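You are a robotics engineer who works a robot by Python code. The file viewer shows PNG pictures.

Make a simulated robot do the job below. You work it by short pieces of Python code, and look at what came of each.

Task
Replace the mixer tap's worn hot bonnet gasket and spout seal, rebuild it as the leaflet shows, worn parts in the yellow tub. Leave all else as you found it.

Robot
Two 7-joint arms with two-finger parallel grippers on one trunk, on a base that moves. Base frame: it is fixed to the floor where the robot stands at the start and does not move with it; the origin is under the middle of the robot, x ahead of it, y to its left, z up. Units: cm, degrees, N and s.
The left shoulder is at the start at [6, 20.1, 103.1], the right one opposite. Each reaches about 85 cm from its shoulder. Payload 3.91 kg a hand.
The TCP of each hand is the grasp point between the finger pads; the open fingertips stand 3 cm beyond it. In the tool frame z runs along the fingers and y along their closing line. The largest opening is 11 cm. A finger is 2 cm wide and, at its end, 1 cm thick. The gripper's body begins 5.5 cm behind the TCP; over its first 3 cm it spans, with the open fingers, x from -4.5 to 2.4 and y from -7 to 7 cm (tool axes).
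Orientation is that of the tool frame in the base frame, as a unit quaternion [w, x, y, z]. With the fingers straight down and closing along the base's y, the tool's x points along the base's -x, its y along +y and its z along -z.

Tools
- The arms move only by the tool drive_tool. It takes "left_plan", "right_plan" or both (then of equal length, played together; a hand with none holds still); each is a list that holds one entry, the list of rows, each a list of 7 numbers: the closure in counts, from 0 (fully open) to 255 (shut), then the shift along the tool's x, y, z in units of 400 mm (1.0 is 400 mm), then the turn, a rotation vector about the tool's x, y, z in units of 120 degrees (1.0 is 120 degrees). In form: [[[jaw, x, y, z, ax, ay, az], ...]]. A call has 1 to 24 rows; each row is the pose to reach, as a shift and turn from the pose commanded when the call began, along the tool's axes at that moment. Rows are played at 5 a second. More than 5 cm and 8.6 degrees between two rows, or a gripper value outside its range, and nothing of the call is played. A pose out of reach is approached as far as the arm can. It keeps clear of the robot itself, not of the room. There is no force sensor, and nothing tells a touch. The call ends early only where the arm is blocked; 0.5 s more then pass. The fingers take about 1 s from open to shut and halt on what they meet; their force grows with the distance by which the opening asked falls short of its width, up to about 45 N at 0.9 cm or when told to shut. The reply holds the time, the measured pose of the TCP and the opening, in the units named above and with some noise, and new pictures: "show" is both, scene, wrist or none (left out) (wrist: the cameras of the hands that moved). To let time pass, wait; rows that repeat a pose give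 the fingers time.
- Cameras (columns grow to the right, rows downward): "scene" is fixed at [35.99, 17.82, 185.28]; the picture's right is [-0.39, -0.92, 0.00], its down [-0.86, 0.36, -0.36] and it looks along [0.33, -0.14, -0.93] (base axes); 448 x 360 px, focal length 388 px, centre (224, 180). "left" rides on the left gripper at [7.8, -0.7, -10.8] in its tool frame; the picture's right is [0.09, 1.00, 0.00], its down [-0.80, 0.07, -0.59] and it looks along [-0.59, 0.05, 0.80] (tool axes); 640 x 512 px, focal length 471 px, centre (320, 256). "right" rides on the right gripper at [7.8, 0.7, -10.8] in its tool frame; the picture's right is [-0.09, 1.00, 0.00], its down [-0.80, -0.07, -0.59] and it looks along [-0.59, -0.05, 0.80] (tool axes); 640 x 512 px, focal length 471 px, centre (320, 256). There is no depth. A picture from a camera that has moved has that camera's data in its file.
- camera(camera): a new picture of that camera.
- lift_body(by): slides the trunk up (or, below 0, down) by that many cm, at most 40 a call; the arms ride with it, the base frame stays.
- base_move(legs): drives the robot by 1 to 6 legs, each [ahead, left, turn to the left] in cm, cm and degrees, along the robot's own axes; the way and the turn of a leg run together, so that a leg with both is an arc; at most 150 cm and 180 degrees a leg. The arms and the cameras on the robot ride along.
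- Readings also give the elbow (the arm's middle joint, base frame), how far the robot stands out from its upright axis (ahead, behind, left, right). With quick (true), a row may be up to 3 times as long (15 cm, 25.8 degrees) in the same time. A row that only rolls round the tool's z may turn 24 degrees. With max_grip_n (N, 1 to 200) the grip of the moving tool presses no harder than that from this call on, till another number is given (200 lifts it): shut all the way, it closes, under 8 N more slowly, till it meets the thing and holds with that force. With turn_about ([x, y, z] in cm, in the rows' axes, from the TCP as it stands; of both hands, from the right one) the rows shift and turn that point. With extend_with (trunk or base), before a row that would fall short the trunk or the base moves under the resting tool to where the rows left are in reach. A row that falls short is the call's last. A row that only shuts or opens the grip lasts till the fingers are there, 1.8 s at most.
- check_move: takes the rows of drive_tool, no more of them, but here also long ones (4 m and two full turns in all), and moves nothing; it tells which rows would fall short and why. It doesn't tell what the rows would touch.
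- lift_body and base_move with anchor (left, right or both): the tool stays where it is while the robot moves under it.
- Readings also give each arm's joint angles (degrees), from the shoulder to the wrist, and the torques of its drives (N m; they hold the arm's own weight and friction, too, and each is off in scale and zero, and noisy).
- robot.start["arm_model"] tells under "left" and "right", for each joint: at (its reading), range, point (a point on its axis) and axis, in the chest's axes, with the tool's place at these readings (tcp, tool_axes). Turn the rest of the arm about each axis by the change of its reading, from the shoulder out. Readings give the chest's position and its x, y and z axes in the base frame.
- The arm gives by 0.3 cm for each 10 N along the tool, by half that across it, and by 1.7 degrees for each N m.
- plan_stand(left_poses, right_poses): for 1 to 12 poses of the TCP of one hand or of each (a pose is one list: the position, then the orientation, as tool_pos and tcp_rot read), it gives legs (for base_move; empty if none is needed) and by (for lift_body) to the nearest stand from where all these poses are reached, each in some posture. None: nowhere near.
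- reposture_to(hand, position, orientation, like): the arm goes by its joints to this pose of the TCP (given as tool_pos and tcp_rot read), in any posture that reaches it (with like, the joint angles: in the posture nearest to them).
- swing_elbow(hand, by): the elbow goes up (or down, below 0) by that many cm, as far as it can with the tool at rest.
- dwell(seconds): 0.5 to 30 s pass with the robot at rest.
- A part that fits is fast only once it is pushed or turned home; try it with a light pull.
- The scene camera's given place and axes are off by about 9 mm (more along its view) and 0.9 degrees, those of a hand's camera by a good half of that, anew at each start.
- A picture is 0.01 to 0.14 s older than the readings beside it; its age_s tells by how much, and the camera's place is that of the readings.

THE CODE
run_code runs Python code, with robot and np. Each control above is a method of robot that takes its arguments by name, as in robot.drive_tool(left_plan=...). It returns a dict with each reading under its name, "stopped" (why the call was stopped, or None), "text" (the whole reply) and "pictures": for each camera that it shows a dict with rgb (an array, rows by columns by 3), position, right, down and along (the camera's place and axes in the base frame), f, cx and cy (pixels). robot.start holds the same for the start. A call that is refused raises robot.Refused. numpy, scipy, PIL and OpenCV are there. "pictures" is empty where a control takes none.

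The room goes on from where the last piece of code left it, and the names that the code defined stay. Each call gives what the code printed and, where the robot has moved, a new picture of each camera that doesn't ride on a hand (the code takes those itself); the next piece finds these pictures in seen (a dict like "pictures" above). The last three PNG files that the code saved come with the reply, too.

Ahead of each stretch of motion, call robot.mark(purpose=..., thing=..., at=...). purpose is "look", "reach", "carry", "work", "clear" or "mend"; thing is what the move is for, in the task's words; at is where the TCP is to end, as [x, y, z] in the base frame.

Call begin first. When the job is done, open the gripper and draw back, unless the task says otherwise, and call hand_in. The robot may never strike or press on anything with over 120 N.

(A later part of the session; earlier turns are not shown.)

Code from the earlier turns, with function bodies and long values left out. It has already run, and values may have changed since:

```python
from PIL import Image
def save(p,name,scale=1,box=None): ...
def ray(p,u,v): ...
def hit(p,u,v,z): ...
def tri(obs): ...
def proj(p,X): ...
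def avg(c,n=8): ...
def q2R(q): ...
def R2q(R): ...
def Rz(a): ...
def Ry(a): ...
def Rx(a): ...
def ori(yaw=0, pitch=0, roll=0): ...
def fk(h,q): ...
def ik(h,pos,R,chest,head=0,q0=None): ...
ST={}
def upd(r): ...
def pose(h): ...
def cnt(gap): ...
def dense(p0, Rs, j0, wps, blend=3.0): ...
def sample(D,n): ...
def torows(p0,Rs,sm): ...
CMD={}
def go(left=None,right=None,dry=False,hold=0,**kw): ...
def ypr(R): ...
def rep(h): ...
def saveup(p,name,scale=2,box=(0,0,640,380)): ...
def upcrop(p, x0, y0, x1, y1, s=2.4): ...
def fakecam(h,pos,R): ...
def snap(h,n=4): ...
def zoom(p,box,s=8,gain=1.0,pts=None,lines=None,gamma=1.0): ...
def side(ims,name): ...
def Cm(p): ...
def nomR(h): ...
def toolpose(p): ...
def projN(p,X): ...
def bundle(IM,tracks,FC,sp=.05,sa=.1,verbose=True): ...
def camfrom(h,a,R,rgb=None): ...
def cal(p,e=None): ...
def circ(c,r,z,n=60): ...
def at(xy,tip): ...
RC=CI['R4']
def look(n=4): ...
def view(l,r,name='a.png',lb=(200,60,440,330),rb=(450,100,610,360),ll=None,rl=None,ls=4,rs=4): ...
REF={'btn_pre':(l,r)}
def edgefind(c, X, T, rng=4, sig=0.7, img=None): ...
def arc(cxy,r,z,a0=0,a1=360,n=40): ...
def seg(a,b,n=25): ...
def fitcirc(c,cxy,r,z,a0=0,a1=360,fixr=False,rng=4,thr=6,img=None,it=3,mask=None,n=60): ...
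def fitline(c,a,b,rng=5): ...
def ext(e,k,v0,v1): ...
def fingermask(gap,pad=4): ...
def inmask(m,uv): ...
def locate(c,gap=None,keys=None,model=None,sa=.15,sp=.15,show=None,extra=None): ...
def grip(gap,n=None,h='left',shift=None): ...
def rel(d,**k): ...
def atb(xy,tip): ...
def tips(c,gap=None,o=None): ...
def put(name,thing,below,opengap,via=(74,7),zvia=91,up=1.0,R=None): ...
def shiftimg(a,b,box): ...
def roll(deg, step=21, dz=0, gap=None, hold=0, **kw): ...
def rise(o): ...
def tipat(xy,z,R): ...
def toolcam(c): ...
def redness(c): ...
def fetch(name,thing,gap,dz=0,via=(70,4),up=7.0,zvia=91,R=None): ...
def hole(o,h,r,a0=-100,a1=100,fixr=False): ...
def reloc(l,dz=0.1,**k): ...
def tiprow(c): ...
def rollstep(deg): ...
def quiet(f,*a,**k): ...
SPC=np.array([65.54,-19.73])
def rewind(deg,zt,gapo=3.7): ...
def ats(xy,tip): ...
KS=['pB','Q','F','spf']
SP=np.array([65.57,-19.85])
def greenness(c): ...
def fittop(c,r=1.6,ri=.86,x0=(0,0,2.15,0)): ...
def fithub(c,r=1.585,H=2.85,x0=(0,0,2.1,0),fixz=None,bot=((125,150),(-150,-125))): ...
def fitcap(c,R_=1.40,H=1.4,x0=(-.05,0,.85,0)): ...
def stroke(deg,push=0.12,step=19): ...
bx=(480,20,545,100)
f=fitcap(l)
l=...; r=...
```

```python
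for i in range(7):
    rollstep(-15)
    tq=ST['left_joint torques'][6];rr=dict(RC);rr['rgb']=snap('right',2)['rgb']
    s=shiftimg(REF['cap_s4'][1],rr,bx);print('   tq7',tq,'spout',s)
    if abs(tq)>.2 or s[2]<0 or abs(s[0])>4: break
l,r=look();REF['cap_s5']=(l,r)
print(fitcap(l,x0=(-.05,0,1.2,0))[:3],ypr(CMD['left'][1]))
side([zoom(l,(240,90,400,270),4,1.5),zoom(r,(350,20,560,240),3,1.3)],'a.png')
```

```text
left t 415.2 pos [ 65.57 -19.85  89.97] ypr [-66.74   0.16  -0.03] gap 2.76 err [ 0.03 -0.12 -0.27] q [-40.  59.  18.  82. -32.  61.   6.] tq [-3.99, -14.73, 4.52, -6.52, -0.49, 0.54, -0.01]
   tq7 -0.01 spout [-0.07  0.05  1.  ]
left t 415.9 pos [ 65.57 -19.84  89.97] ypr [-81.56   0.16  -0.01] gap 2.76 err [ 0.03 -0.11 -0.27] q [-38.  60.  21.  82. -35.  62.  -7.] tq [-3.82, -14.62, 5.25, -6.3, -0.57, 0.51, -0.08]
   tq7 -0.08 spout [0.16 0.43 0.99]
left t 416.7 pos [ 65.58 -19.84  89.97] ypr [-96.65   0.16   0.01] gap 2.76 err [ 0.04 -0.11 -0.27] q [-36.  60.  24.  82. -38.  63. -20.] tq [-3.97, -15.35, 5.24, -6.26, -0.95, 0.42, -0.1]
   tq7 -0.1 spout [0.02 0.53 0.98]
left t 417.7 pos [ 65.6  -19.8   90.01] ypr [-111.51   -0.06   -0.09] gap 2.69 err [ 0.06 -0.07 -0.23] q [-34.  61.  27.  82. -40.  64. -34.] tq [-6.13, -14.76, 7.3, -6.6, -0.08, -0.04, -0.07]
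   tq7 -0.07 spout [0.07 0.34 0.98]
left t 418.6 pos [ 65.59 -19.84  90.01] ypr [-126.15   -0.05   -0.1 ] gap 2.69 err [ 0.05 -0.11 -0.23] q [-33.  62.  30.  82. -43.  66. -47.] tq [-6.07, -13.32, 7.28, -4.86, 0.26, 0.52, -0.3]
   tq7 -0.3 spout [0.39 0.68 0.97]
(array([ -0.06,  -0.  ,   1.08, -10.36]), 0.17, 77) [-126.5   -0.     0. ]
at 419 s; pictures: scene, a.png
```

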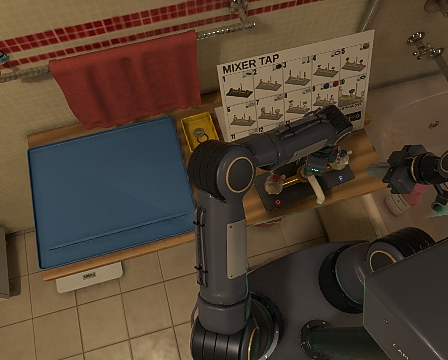

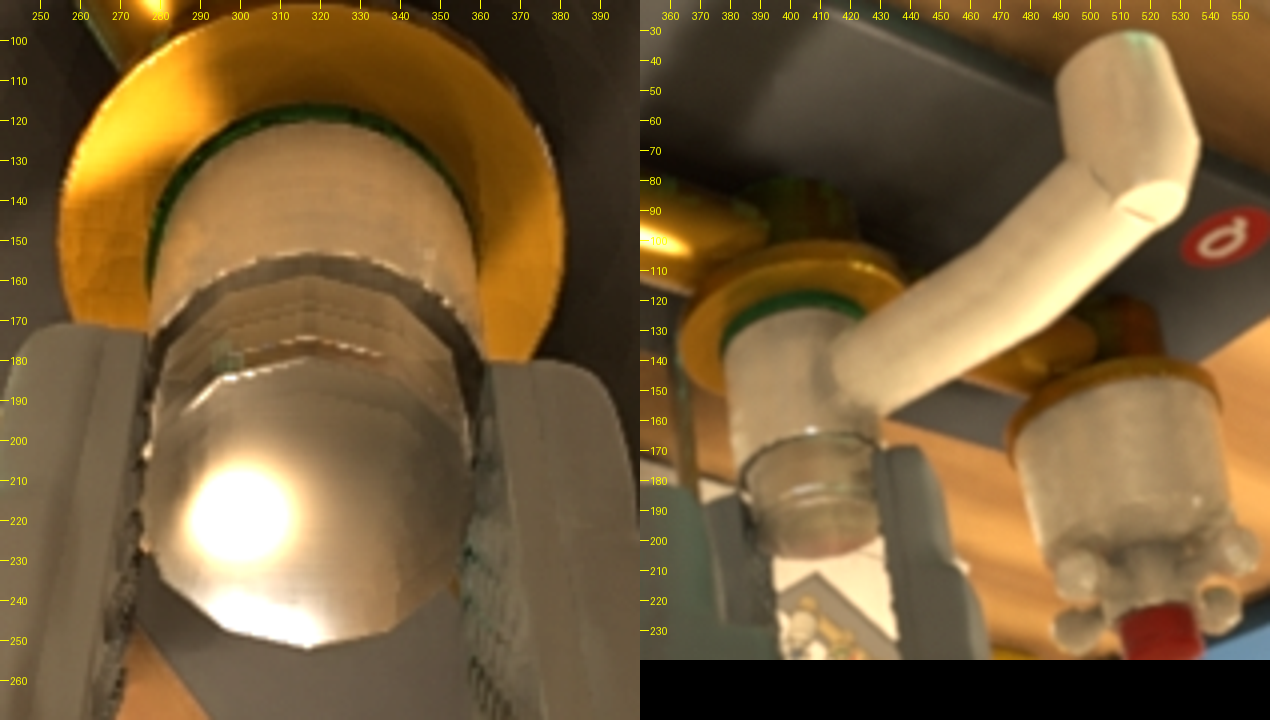

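```python
rollstep(-12)
l,r=look();REF['cap_s6']=(l,r)
for a0 in(0,-10,10): print(fitcap(l,x0=(-.06,0,1.08,a0))[:3],ypr(CMD['left'][1]))
print(fitcap(REF['cap_pre'][0],x0=(-.06,0,1.0,0))[:3])
print(shiftimg(REF['cap_s5'][1],r,bx),shiftimg(REF['cap_s5'][1],r,(394,165,424,207)))
side([zoom(l,(240,90,400,270),4,1.5),zoom(r,(370,140,460,230),7,1.3),zoom(REF['cap_hov'][1],(370,140,460,230),7,1.3)],'a.png')
```

```text
left t 419.4 pos [ 65.58 -19.84  90.02] ypr [-138.31    0.15    0.07] gap 2.68 err [ 0.04 -0.11 -0.22] q [-32.  63.  32.  82. -45.  66. -58.] tq [-5.72, -13.26, 7.24, -3.26, 0.11, 0.56, -0.2]
(array([-0.08, -0.01,  1.07,  1.81]), 0.2, 80) [-138.5   -0.     0. ]
(array([-0.09, -0.01,  1.09,  1.9 ]), 0.17, 78) [-138.5   -0.     0. ]
(array([-0.08, -0.01,  1.07,  1.85]), 0.2, 80) [-138.5   -0.     0. ]
(array([-0.55,  0.02,  1.76, -1.08]), 0.57, 69)
[-0.06 -0.01  1.  ] [ 1.07 -0.03  0.91]
at 419 s; pictures: scene, a.png
```

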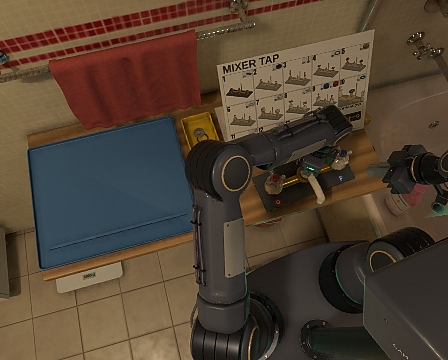

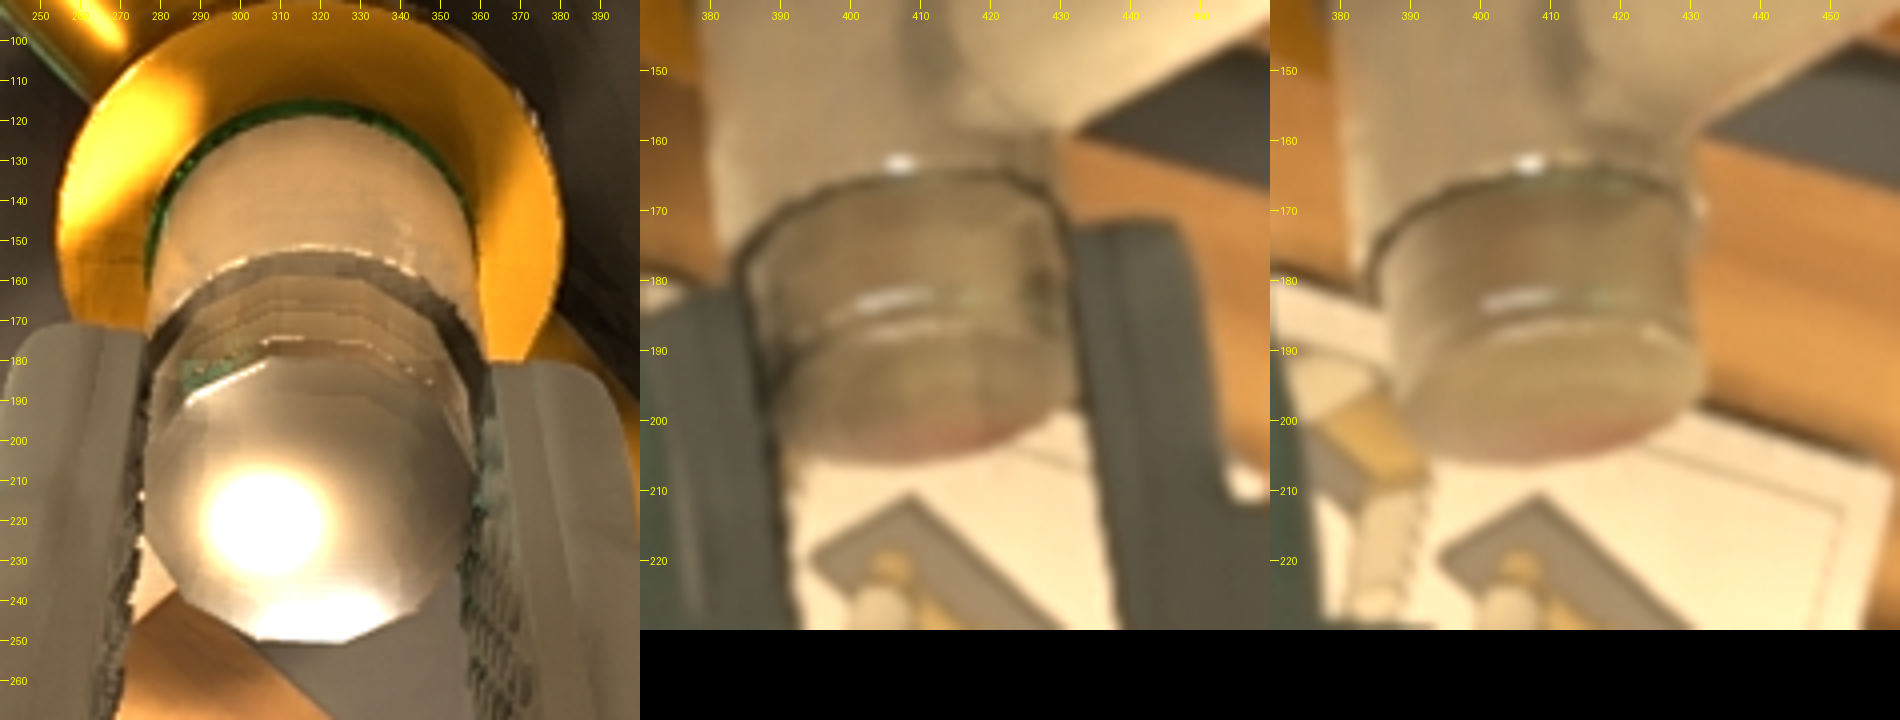

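```python
robot.mark(purpose='clear',thing='spout cap',at=[58,0,104])
grip(3.7)
pr,Rr_=CMD['right']
L=[dict(p=at(SPC,94.0),v=2.6,b=1.5),dict(p=[60,-6,103],R=ori(-95),gap=9)]
go(L)
l,r=look();REF['final']=(l,r)
save(r,'a.png',2);save(l,'b.png',1.5)
save(avg('scene'),'c.png',2)
```

```text
left t 420.3 pos [ 65.61 -19.79  90.22] ypr [-138.42   -0.      0.  ] gap 3.69 err [ 0.07 -0.06 -0.02] q [-32.  63.  32.  82. -45.  66. -58.] tq [-5.31, -12.97, 6.32, -4.87, -0.03, 0.18, -0.01]
left t 423.2 pos [ 60.16  -6.16 102.77] ypr [-95.27   0.4    0.1 ] gap 9.0 err [ 0.16 -0.16 -0.23] q [-25.  29.  32. 104. -27.  71. -26.] tq [-4.04, -7.29, 4.17, -6.5, -0.15, 0.1, -0.01]
at 423 s; pictures: scene, a.png, b.png, c.png
```

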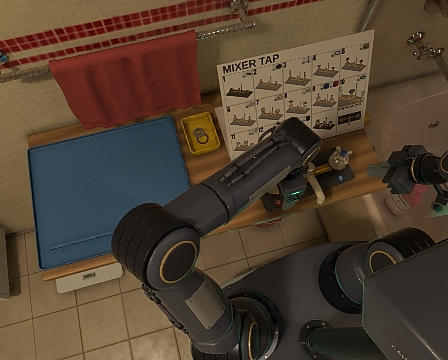

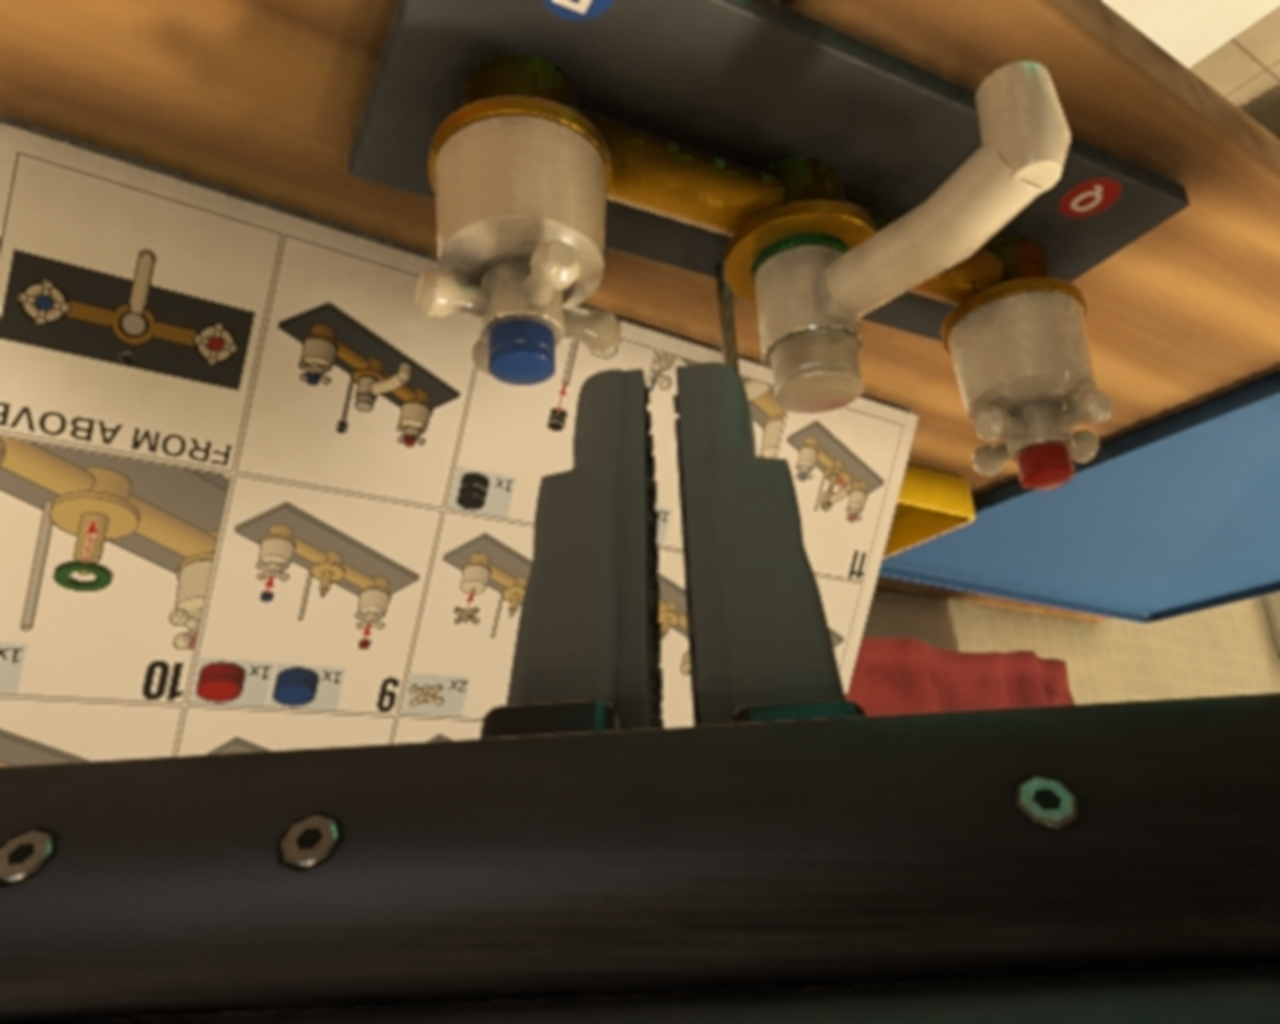

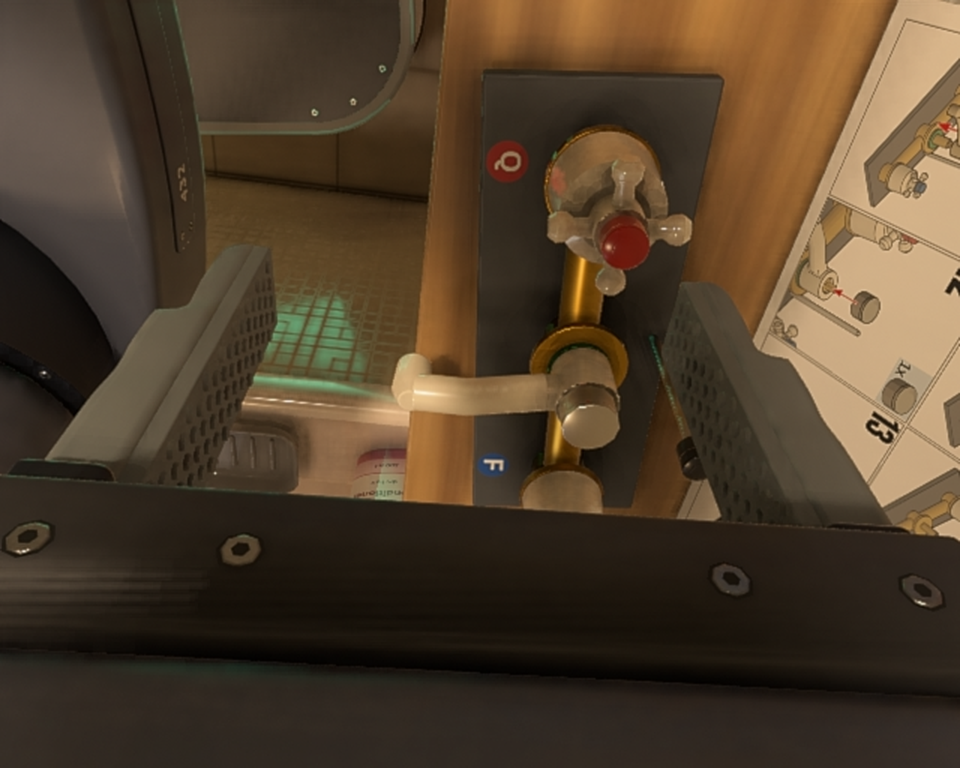

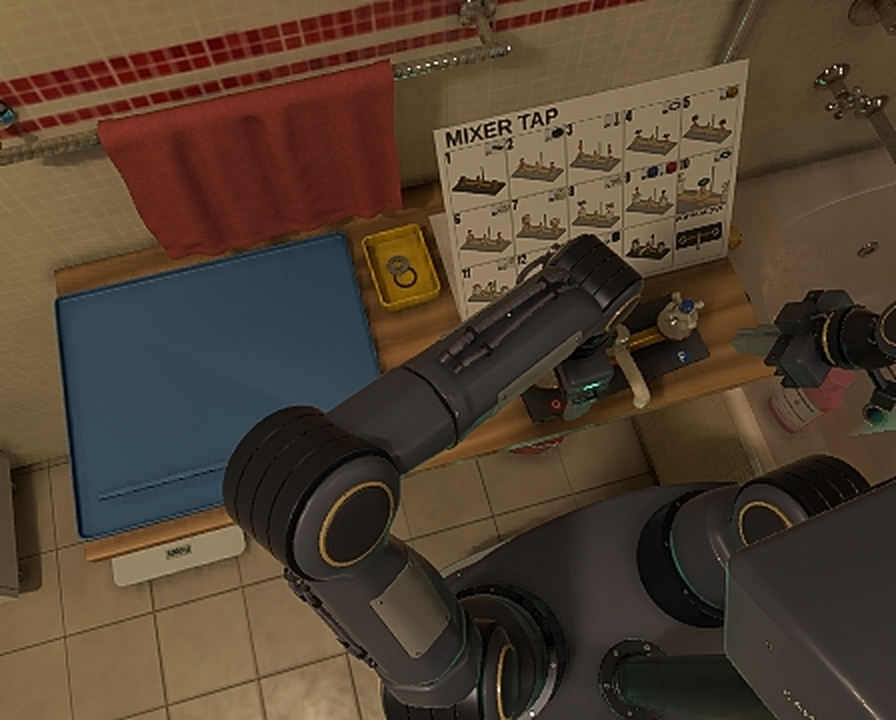

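```python
print(ST['right_elbow'],ST['left_elbow'],ST['stands out'],ST['right_joint angles'])
s0=robot.start['pictures']['scene'];s1=avg('scene')
side([Image.fromarray(s0['rgb']).resize((896,720),Image.LANCZOS),Image.fromarray(s1['rgb']).resize((896,720),Image.LANCZOS)],'a.png')
l,r=REF['final']
o=reloc(l,keys=KS) if False else None
zoom(l,(330,60,490,340),4,1.3).save('b.png')
go(left=[dict(p=[55,6,108],gap=11)],right=[dict(p=[53,-28,103],gap=11)],dry=True);
```

```text
[19.74, -32.47, 131.78] [49.75, 21.69, 133.44] [37.2, 28.7, 30.7, 40.9] [-0.2, -27.3, -29.9, 141.4, -1.9, 37.0, -63.9]
rows 6
every row is in reach
at 423 s; pictures: scene, a.png, b.png
```

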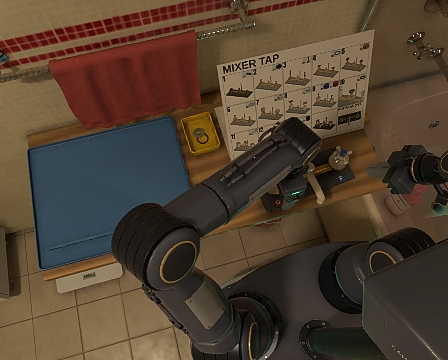

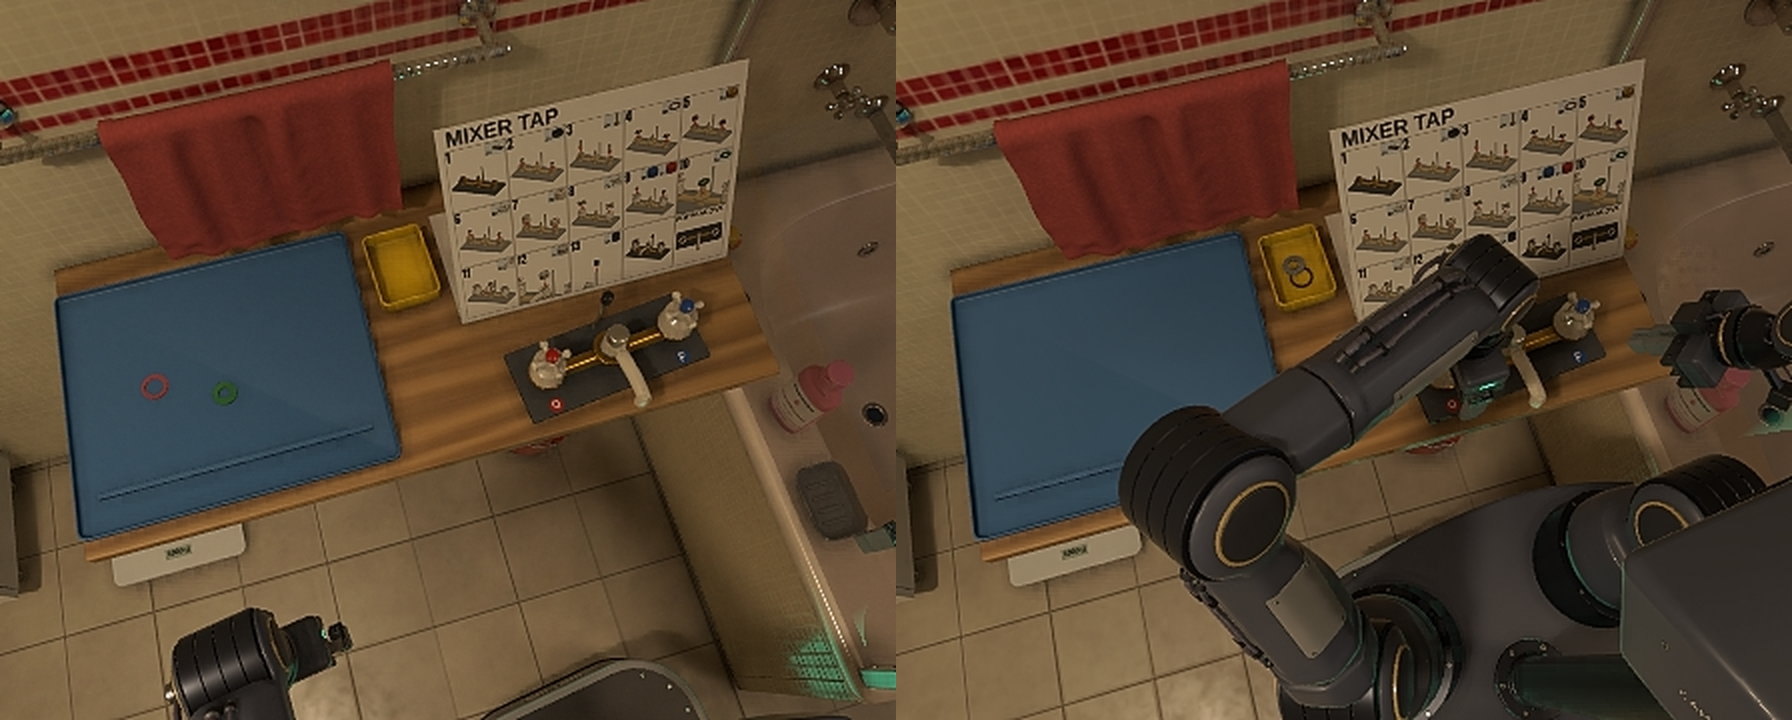

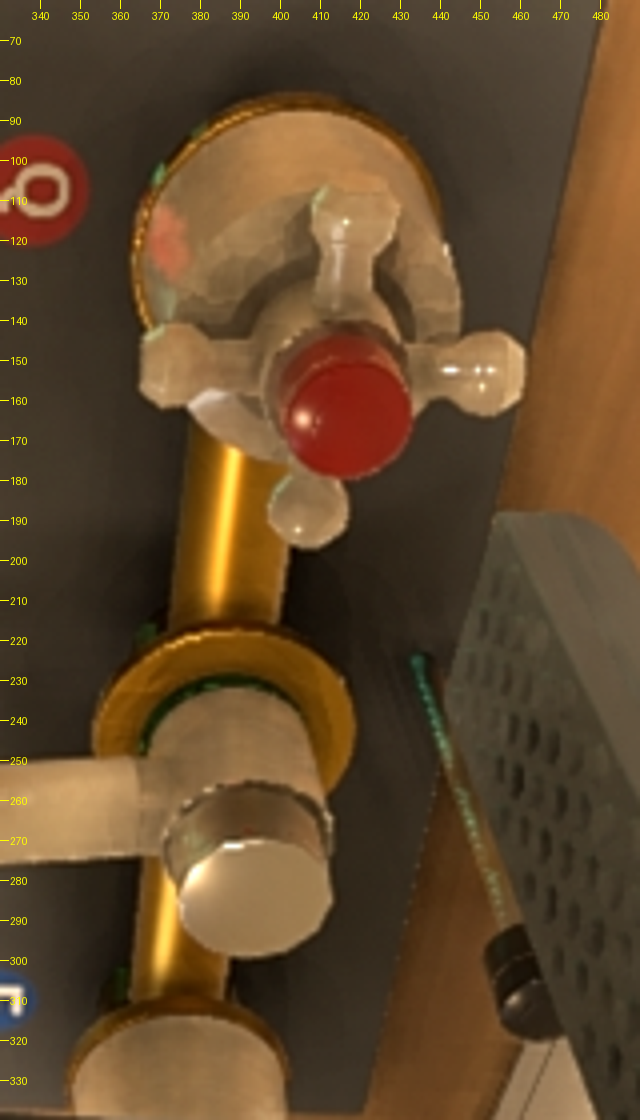

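```python
robot.mark(purpose='clear',thing='mixer tap',at=[58,14,107])
go(left=[dict(p=[58,14,107],gap=11,R=ori(-70))],right=[dict(p=[55.5,-29.5,102.5],gap=11)])
print(ST['right_elbow'])
s1=avg('scene')
side([zoom(s0,(170,90,400,230),4,1.3),zoom(s1,(170,90,400,230),4,1.3)],'a.png')
```

```text
left t 425.5 pos [ 58.12  13.96 106.89] ypr [-70.21   0.16  -0.03] gap 10.86 err [ 0.12 -0.04 -0.11] q [ -5.  -5.  22. 118. -16.  76. -39.] tq [-1.38, -2.09, 3.0, -6.72, -0.06, 0.14, -0.03]
right t 425.5 pos [ 55.25 -29.58 102.41] ypr [29.79 32.85  0.16] gap 10.94 err [-0.25 -0.08 -0.09] q [  3. -33. -16. 138.  -2.  47. -53.] tq [0.37, 2.16, 2.01, -5.57, 0.34, -0.3, 0.01]
[16.39, -30.78, 130.02]
at 426 s; pictures: scene, a.png
```

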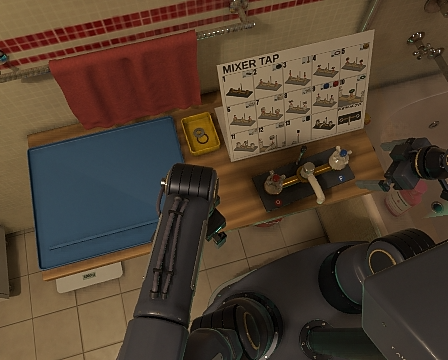

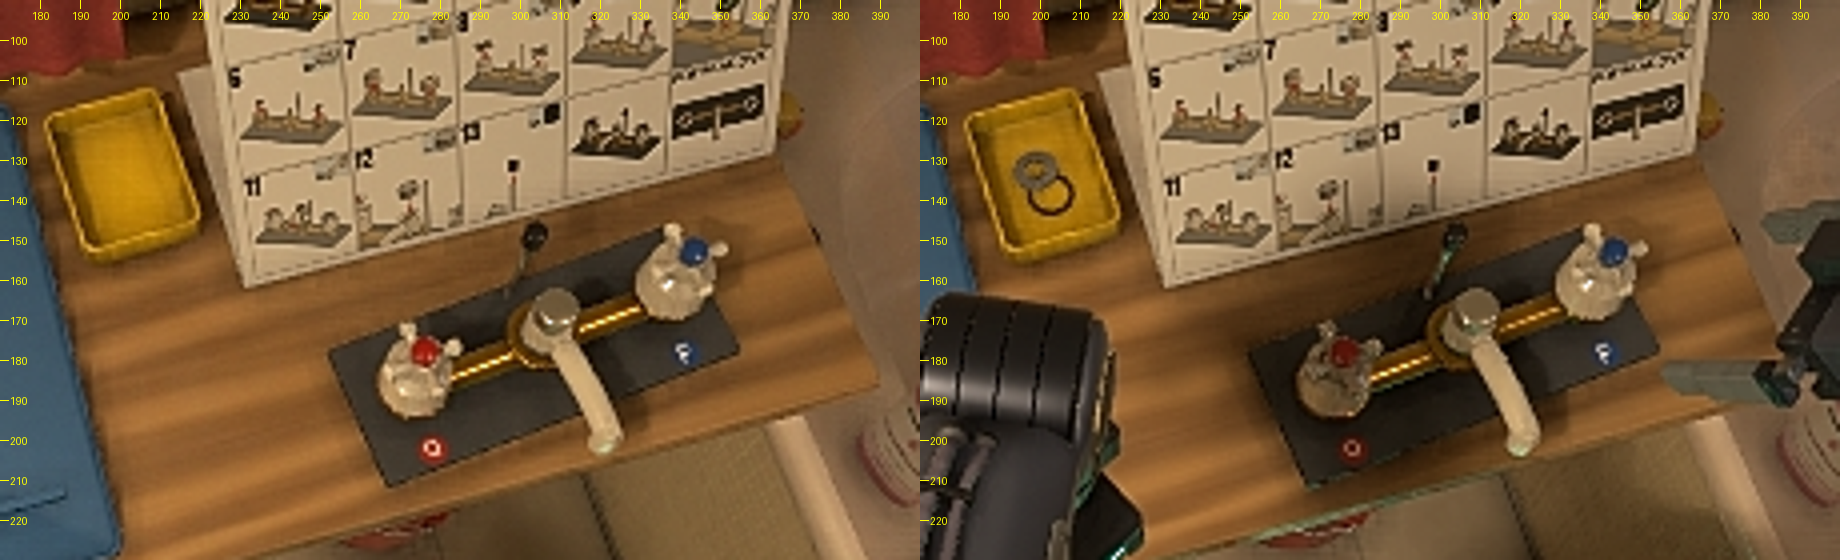

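Request:
hand_in()

```text
Handed in.
```

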